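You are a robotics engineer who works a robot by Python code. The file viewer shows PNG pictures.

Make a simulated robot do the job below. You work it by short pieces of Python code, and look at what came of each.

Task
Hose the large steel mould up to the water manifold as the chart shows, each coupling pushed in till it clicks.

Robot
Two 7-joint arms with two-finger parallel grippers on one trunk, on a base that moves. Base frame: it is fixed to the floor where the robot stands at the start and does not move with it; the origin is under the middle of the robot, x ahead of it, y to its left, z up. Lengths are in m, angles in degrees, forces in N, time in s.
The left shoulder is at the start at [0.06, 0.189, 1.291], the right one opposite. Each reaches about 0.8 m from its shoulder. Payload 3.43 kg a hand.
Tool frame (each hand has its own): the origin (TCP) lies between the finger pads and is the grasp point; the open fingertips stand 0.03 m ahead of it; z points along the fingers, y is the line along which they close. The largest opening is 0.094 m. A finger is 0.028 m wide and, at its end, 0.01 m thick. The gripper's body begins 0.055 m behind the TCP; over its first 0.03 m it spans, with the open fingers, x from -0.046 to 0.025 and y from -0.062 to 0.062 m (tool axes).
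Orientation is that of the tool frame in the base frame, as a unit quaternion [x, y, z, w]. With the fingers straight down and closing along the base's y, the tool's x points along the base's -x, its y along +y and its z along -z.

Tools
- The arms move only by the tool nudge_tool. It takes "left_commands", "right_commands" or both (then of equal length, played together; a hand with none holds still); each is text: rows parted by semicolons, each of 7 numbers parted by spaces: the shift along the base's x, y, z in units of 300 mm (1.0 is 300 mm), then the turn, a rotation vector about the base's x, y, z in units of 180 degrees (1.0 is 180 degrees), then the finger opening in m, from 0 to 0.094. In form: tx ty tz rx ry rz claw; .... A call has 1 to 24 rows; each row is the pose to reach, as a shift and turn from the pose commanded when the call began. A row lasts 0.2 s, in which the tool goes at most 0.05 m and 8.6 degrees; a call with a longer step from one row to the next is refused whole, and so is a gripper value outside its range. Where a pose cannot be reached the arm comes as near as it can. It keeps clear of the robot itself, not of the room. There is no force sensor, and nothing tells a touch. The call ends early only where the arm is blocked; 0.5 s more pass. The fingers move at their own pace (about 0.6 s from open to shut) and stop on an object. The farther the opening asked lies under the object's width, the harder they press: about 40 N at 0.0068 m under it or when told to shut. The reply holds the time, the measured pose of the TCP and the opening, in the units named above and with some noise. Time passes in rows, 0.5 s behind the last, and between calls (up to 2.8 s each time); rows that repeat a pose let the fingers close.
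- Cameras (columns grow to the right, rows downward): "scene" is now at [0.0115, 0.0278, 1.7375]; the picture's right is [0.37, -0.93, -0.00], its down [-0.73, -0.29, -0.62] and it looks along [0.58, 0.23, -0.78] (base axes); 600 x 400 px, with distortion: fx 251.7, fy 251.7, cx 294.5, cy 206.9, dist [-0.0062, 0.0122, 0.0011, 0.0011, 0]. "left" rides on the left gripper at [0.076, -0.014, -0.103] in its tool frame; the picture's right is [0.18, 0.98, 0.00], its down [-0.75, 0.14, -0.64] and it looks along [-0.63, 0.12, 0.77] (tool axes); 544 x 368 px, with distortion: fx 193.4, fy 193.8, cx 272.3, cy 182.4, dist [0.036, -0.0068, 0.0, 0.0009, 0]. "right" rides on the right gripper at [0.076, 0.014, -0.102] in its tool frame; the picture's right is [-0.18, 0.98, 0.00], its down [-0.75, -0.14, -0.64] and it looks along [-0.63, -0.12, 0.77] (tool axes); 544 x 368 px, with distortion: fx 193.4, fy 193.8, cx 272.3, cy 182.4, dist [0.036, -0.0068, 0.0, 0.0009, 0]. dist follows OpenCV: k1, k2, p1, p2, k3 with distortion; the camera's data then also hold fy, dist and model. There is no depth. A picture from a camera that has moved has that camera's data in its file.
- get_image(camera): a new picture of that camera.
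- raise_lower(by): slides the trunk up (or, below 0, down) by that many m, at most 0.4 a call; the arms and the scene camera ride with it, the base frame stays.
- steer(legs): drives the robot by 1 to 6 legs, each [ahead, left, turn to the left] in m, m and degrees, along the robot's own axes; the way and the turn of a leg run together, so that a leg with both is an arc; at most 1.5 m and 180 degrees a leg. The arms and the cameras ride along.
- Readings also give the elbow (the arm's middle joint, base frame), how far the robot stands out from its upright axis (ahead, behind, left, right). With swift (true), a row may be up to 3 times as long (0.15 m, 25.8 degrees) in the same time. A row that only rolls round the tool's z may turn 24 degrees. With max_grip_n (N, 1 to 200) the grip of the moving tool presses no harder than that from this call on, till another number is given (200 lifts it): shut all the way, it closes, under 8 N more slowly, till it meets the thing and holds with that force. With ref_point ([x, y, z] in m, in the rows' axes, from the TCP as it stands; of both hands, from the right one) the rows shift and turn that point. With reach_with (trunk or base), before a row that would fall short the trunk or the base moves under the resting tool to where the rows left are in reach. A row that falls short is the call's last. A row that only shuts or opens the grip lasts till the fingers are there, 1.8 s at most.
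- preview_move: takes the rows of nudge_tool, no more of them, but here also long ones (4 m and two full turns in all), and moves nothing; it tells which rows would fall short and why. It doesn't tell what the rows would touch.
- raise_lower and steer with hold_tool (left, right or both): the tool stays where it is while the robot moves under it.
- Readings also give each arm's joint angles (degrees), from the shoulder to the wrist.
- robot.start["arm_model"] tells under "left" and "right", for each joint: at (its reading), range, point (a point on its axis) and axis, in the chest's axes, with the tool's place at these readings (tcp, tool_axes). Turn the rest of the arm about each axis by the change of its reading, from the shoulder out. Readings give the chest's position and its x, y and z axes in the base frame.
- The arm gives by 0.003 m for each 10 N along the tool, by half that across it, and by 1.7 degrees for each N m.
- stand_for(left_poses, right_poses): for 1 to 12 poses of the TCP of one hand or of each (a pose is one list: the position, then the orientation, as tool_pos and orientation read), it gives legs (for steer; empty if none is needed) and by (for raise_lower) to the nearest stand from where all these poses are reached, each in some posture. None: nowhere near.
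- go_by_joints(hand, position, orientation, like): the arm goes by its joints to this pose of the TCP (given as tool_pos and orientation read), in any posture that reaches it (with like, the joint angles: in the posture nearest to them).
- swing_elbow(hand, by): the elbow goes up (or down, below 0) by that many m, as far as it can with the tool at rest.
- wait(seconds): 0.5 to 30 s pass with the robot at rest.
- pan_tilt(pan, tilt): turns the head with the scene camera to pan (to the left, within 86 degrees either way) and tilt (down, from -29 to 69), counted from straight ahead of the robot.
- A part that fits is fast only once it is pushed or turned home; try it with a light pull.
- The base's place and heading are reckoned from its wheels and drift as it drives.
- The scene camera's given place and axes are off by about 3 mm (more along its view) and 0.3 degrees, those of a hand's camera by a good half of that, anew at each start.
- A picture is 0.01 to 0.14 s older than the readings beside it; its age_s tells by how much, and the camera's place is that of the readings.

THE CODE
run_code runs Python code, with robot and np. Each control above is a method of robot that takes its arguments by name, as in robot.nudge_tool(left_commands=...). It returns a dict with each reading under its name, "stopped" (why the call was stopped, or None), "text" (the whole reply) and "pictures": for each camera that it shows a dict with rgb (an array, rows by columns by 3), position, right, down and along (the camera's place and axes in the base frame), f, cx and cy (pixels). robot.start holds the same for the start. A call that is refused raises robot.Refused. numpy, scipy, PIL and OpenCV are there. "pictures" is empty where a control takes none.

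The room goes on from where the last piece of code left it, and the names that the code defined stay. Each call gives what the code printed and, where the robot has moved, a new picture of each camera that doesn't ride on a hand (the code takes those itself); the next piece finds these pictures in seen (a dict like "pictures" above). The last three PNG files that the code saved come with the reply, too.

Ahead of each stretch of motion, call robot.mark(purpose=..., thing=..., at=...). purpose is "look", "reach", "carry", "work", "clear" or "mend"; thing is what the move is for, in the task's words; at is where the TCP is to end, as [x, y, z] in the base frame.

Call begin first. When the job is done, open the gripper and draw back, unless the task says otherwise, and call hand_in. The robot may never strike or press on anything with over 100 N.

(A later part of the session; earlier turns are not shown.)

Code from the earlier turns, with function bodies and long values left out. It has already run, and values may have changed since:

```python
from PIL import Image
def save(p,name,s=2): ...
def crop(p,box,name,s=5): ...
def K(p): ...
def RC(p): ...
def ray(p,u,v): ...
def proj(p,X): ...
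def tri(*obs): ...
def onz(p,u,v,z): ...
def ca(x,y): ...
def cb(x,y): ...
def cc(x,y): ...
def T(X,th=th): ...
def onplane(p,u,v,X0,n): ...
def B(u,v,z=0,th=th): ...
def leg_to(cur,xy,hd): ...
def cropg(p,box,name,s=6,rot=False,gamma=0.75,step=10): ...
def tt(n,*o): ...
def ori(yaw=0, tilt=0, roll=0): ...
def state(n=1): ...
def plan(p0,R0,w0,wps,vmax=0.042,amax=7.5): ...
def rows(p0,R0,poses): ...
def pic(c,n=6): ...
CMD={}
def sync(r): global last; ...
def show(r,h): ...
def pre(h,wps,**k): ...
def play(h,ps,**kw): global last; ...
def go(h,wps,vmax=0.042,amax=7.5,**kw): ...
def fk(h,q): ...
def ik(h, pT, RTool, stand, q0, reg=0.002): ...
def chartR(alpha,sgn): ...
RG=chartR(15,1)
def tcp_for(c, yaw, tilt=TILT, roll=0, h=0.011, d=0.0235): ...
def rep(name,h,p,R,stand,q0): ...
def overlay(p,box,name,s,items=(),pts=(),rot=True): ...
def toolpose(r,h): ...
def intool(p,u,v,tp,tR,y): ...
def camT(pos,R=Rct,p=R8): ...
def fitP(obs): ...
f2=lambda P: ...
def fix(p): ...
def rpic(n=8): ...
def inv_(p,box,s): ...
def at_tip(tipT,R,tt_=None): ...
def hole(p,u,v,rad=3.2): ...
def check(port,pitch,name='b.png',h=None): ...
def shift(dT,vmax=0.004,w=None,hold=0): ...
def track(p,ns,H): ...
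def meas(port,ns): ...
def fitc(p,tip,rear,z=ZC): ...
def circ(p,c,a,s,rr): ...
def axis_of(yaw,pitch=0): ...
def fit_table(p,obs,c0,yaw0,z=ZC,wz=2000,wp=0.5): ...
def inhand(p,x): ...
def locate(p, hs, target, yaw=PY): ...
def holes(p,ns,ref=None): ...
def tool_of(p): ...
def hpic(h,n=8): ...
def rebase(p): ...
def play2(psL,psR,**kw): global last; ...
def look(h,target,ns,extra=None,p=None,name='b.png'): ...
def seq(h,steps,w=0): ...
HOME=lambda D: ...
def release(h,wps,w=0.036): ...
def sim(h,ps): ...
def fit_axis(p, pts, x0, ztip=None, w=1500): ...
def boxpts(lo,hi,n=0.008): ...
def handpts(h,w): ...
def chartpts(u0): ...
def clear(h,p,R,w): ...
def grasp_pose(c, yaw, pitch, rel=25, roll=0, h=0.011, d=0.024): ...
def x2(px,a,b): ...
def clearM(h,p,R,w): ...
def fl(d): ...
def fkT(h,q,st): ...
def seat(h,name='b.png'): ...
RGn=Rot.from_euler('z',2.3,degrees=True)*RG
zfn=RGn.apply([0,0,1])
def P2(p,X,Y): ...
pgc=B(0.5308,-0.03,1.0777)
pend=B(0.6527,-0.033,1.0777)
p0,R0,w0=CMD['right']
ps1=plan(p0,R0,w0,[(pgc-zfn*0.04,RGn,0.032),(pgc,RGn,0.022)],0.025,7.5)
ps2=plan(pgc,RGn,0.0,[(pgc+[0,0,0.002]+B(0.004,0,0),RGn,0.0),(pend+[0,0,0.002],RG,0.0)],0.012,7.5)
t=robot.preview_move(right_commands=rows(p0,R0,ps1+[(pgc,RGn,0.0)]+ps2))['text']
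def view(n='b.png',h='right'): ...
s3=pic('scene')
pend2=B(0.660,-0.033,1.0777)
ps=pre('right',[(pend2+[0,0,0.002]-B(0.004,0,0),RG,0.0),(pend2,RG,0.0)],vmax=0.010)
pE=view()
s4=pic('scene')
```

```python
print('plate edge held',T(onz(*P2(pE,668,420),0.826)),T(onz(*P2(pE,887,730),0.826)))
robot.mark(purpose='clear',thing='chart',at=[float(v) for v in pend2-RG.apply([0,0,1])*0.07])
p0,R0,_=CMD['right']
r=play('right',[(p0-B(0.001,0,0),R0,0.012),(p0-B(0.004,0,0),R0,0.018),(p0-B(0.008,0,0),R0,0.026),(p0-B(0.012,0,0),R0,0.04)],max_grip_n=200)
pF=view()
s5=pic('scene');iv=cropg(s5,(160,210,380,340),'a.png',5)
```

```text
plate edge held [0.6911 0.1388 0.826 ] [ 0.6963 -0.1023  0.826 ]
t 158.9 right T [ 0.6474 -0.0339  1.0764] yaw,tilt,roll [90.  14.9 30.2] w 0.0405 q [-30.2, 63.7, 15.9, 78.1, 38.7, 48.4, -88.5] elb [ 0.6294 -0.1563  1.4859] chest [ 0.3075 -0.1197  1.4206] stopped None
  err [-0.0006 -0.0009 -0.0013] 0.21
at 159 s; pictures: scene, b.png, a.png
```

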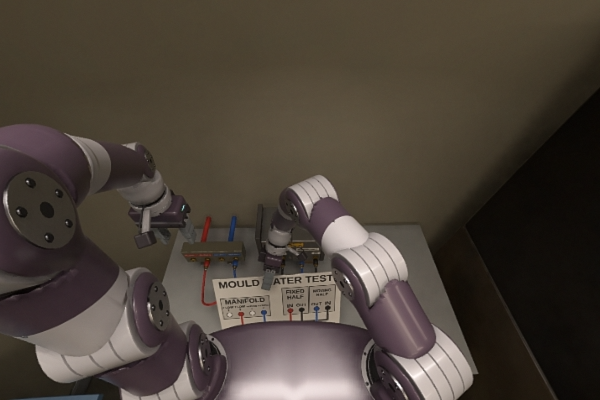

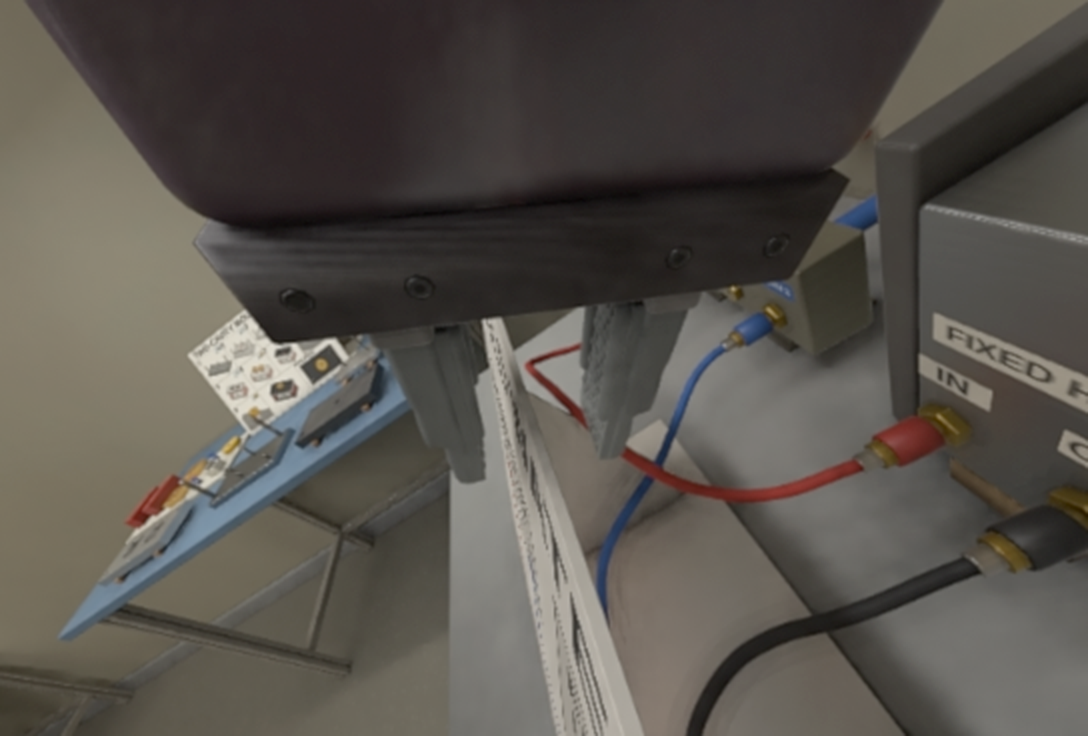

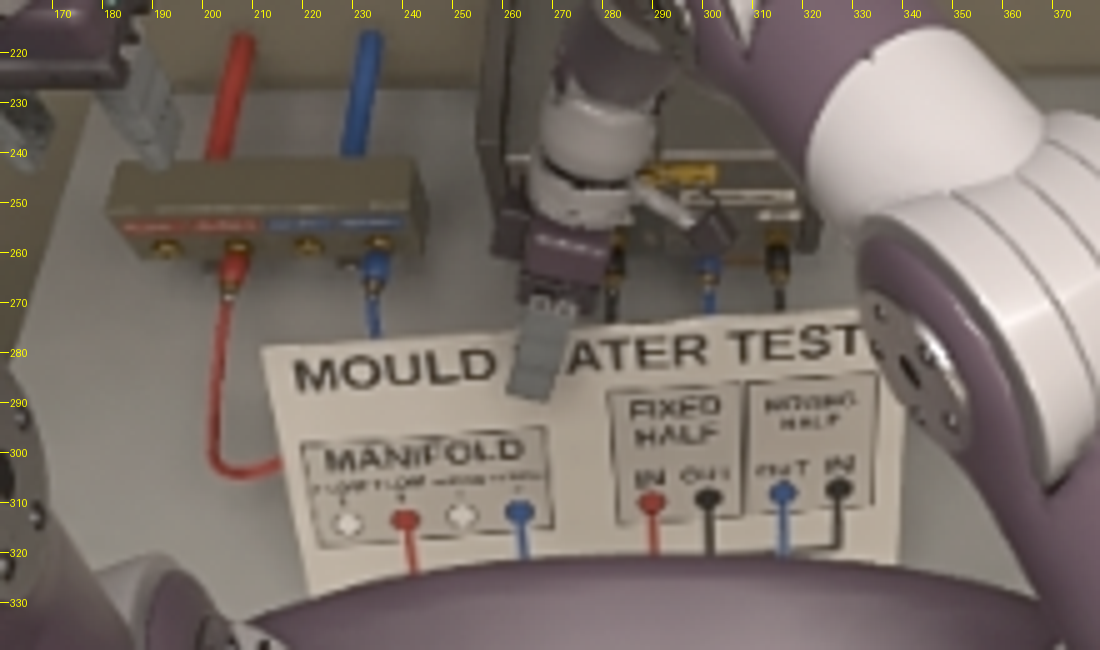

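```python
def chartnow(iv,pts):
    X=[T(onz(*iv(*q),1.086)) for q in pts];print(np.round(X,4),'yaw',np.degrees(np.arctan2(X[-1][0]-X[0][0],X[0][1]-X[-1][1])))
chartnow(iv,[(261,348),(490,333),(855,310)])
print('plate edge',T(onz(*P2(pF,661,421),0.826)),T(onz(*P2(pF,900,730),0.826)))
print('top',[T(onz(*P2(pF,X,Y),1.086)) for X,Y in((496,322),(552,500),(628,730))])
r=robot.wait(seconds=5);last=r
pG=view();s6=pic('scene');iv=cropg(s6,(160,210,380,340),'a.png',5)
```

```text
[[ 0.6374  0.1458  1.086 ]
 [ 0.6474 -0.0006  1.086 ]
 [ 0.663  -0.2382  1.086 ]] yaw 3.8198002998371225
plate edge [0.6758 0.1414 0.826 ] [ 0.6928 -0.1041  0.826 ]
top [array([0.642 , 0.0094, 1.086 ]), array([ 0.6481, -0.0819,  1.086 ]), array([ 0.6513, -0.1203,  1.086 ])]
at 164 s; pictures: scene, b.png, a.png
```

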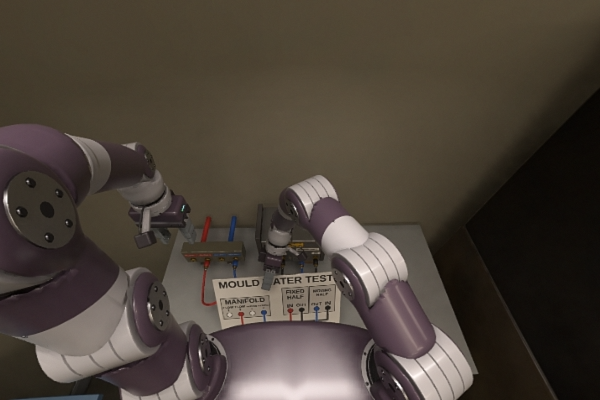

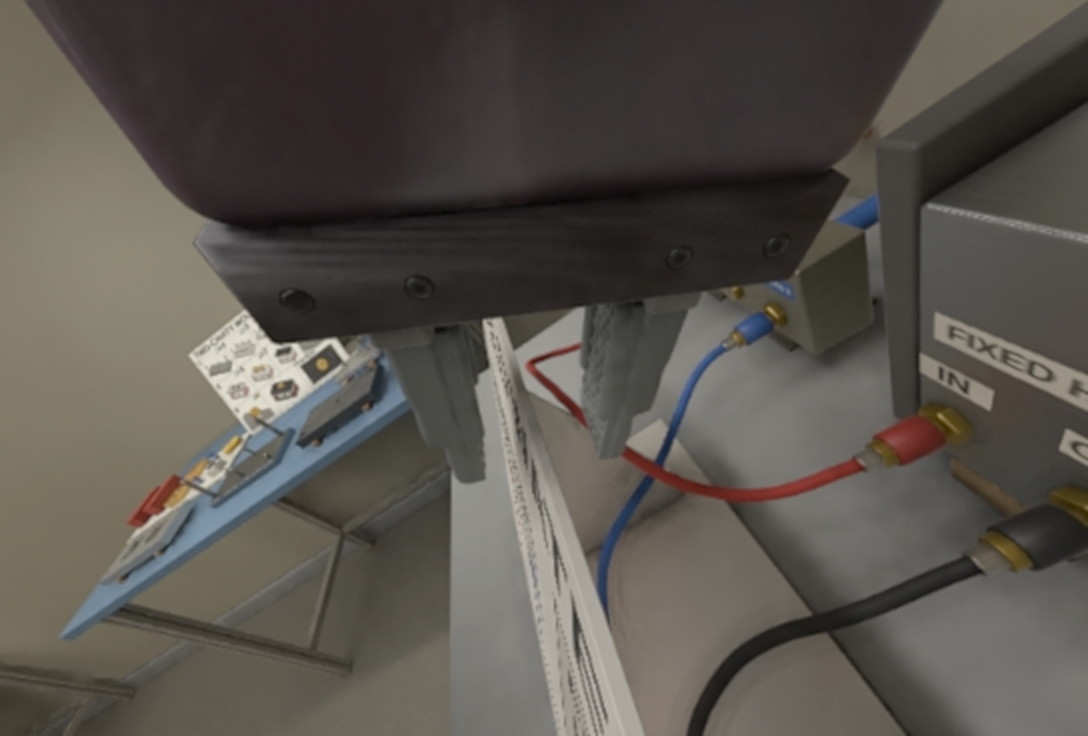

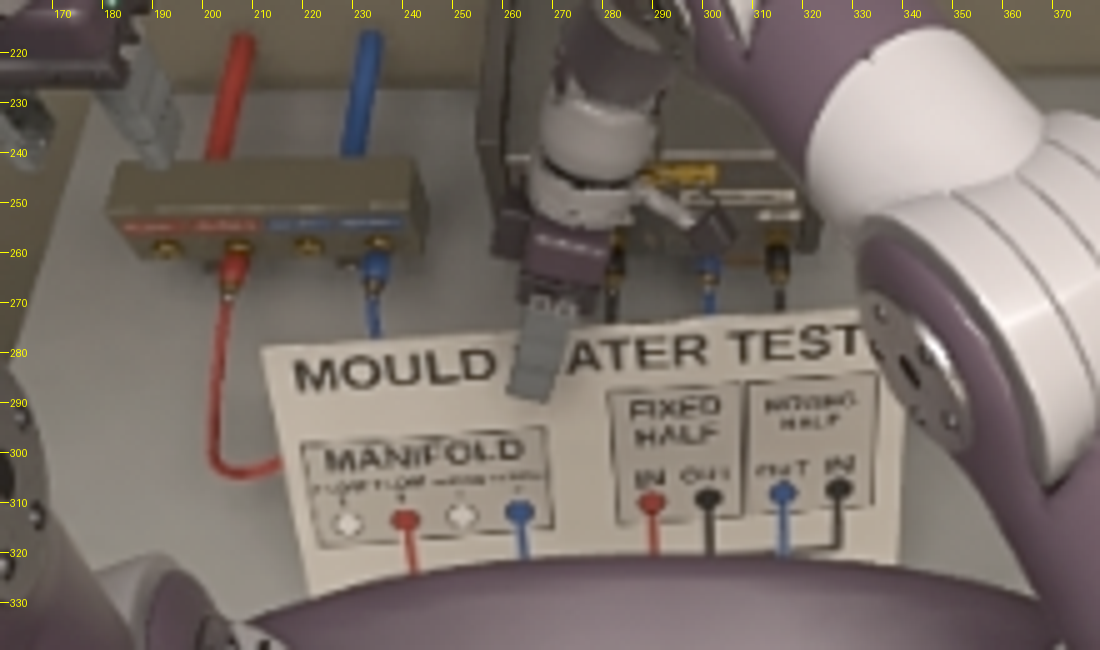

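```python
p0,R0,_=CMD['right']
wps=[(p0+B(0.015,-0.012,0.062),R0,0.04),(B(0.64,-0.16,1.21),ori(75,10,20),0.06),(B(0.60,-0.34,1.27),ori(45,5,5),0.08)]
ps=pre('right',wps,vmax=0.04);sim('right',ps)
CH=chartpts(0.499)
print([min(v for k,v in fl(clear('right',P_,R_,w)).items() if k!='zmin') for P_,R_,w in ps])
```

```text
11 every row is in reach
[-30  61  15  79  37  50 -87] 0.0 0.0 [ 0.63 -0.16  1.5 ] [ 0.75 -0.09  1.27] [ 0.65 -0.04  1.1 ]
[-29  56  14  82  35  53 -85] 0.0 0.0 [ 0.62 -0.17  1.53] [ 0.76 -0.1   1.31] [ 0.66 -0.04  1.13]
[-27  48  15  90  34  49 -84] 0.0 0.0 [ 0.61 -0.19  1.57] [ 0.75 -0.12  1.34] [ 0.66 -0.07  1.17]
[-23  40  17  99  34  44 -84] 0.0 0.0 [ 0.6  -0.21  1.6 ] [ 0.73 -0.16  1.37] [ 0.65 -0.1   1.18]
[-19  33  19 106  33  40 -85] 0.0 0.0 [ 0.59 -0.23  1.63] [ 0.71 -0.19  1.39] [ 0.65 -0.14  1.2 ]
[-15  26  20 113  32  36 -85] 0.0 0.0 [ 0.57 -0.26  1.65] [ 0.69 -0.22  1.41] [ 0.64 -0.17  1.22]
[-10  20  20 120  29  32 -82] 0.0 0.0 [ 0.55 -0.28  1.67] [ 0.67 -0.26  1.43] [ 0.63 -0.21  1.23]
[ -4  15  20 125  26  30 -79] 0.0 0.0 [ 0.52 -0.3   1.69] [ 0.65 -0.29  1.44] [ 0.62 -0.25  1.24]
[  2  10  19 130  23  27 -76] 0.0 0.0 [ 0.5  -0.31  1.7 ] [ 0.63 -0.32  1.46] [ 0.61 -0.28  1.26]
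[  9   7  18 134  19  25 -74] 0.0 0.0 [ 0.48 -0.33  1.71] [ 0.61 -0.35  1.47] [ 0.6  -0.32  1.27]
[ 13   5  18 135  17  24 -74] 0.0 0.0 [ 0.47 -0.33  1.71] [ 0.6  -0.37  1.47] [ 0.6  -0.34  1.27]
[0.003, 0.02, 0.048, 0.063, 0.076, 0.09, 0.106, 0.121, 0.137, 0.158, 0.171]
at 164 s; pictures: scene
```

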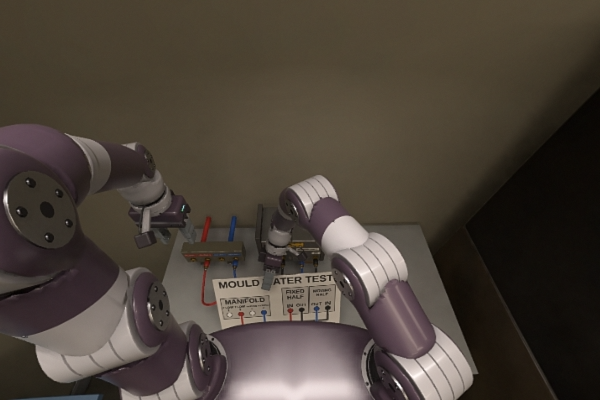

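```python
robot.mark(purpose='clear',thing='chart',at=[float(v) for v in ps[-1][0]])
r=play('right',ps)
s7=pic('scene',10);iv=cropg(s7,(165,195,365,335),'a.png',6)
pR=view('b.png');pL=view('c.png','left')
```

```text
t 167.7 right T [ 0.602  -0.3413  1.2677] yaw,tilt,roll [44.8  5.   5.2] w 0.0803 q [13.7, 3.3, 21.2, 133.2, 16.5, 25.1, -73.5] elb [ 0.4721 -0.3381  1.7102] chest [ 0.3066 -0.1197  1.4188] stopped None
  err [ 0.002  -0.0013 -0.0023] 0.29
at 168 s; pictures: scene, a.png, b.png, c.png
```

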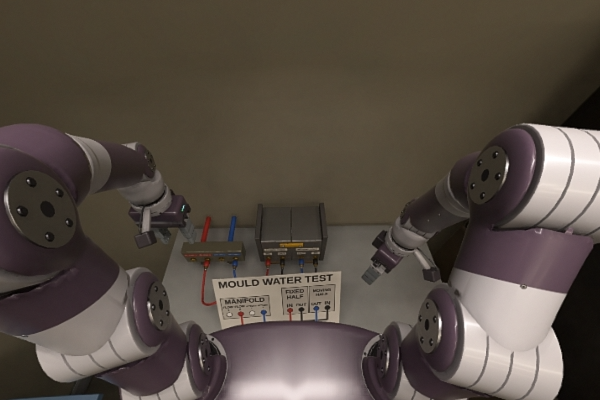

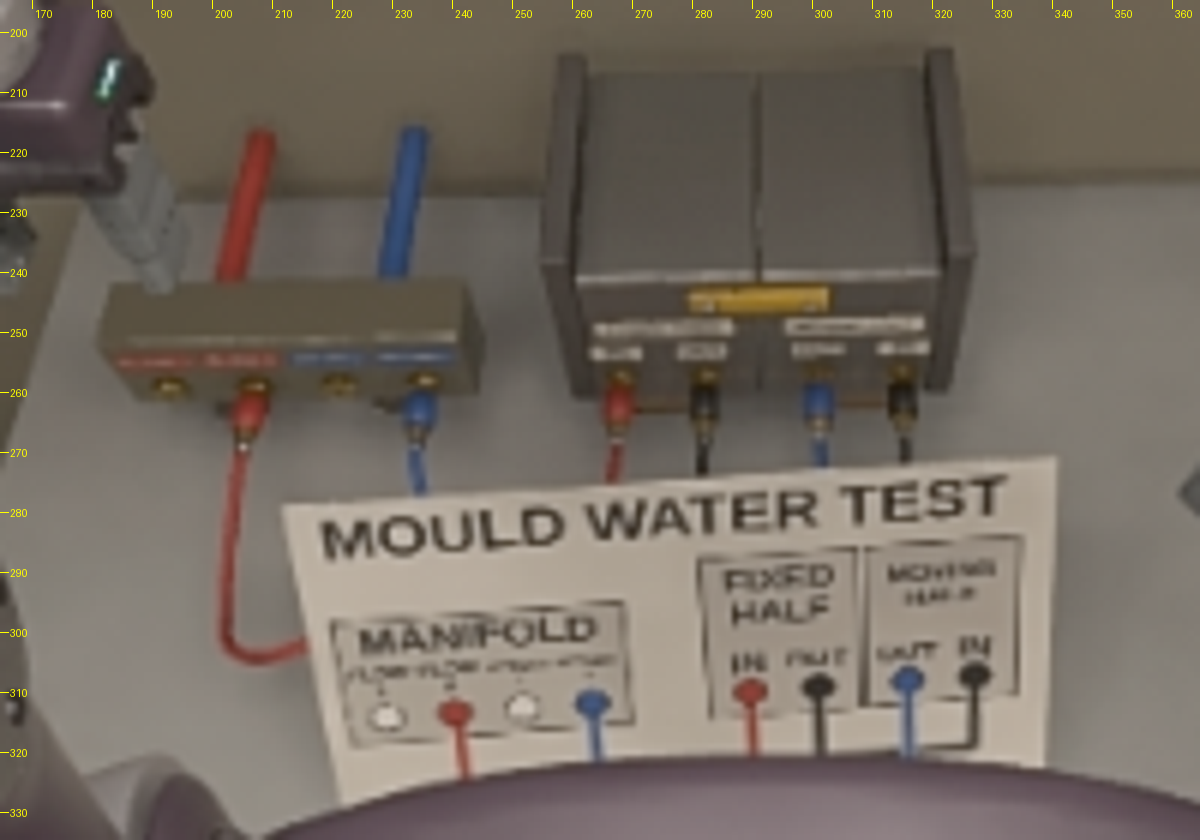

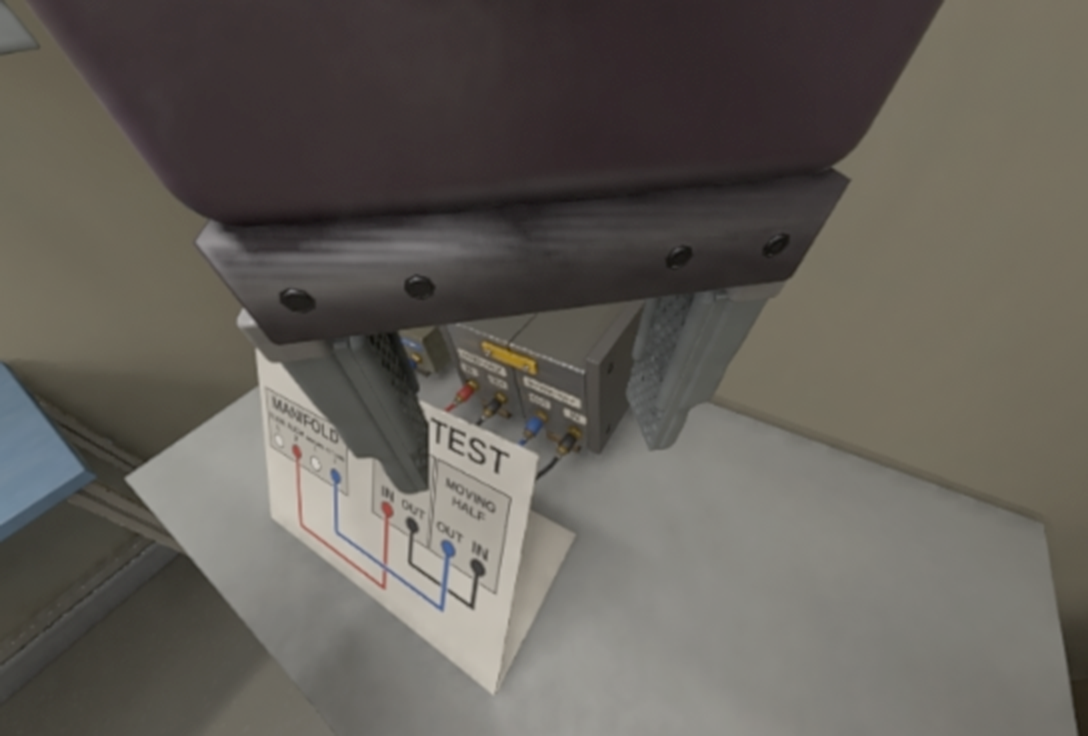

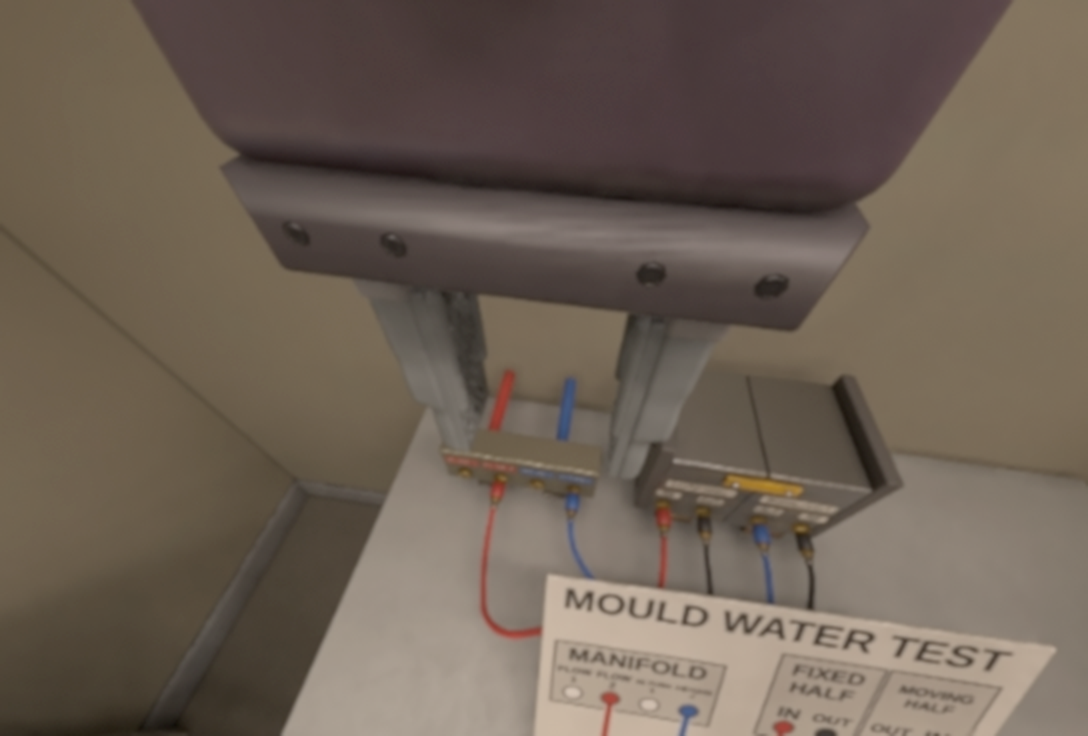

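```python
chartnow(iv,[(283,506),(1057,457)])
print('front right foot',T(onz(*P2(pR,495,693),0.822)),'front left foot',T(onz(*P2(pR,271,516),0.822)),'back right',T(onz(*P2(pR,576,533),0.826)))
print('original: top edge u 0.657 (scene reads +0.004), front 0.510, back 0.698, v -0.283..0.14')
ivr=cropg(pR,(235,125,345,205),'a.png',9,True,gamma=0.7)
```

```text
[[ 0.638   0.1453  1.086 ]
 [ 0.6654 -0.2728  1.086 ]] yaw 3.759515226632927
front right foot [ 0.5132 -0.2816  0.822 ] front left foot [0.4833 0.1417 0.822 ] back right [ 0.7038 -0.271   0.826 ]
original: top edge u 0.657 (scene reads +0.004), front 0.510, back 0.698, v -0.283..0.14
at 168 s; pictures: a.png
```

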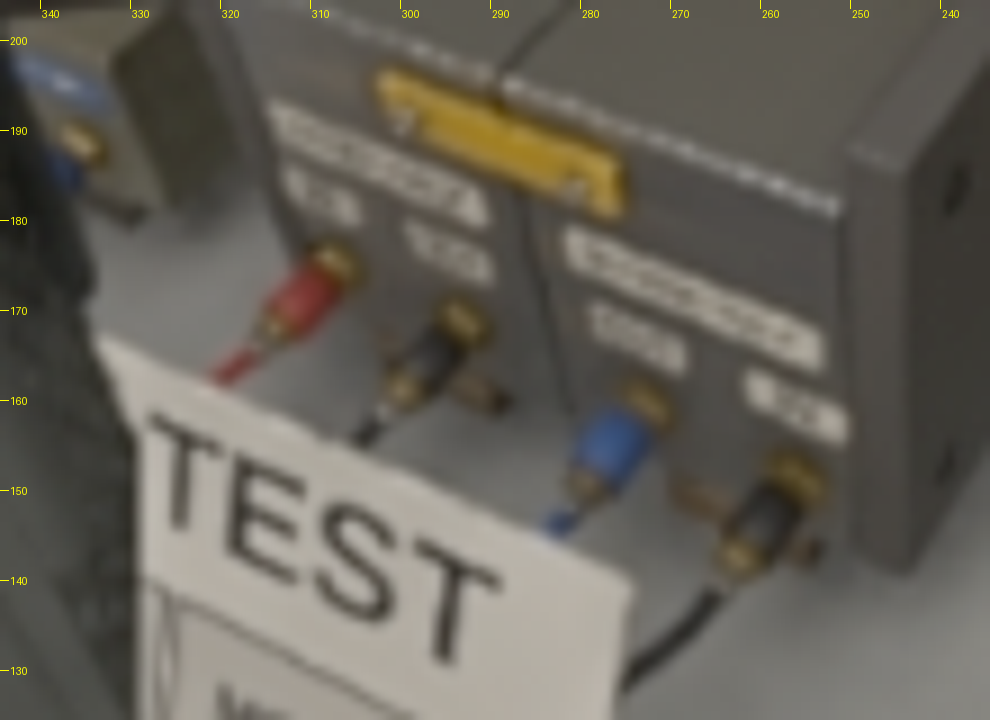

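Request:
hand_in()

```text
Handed in.
```

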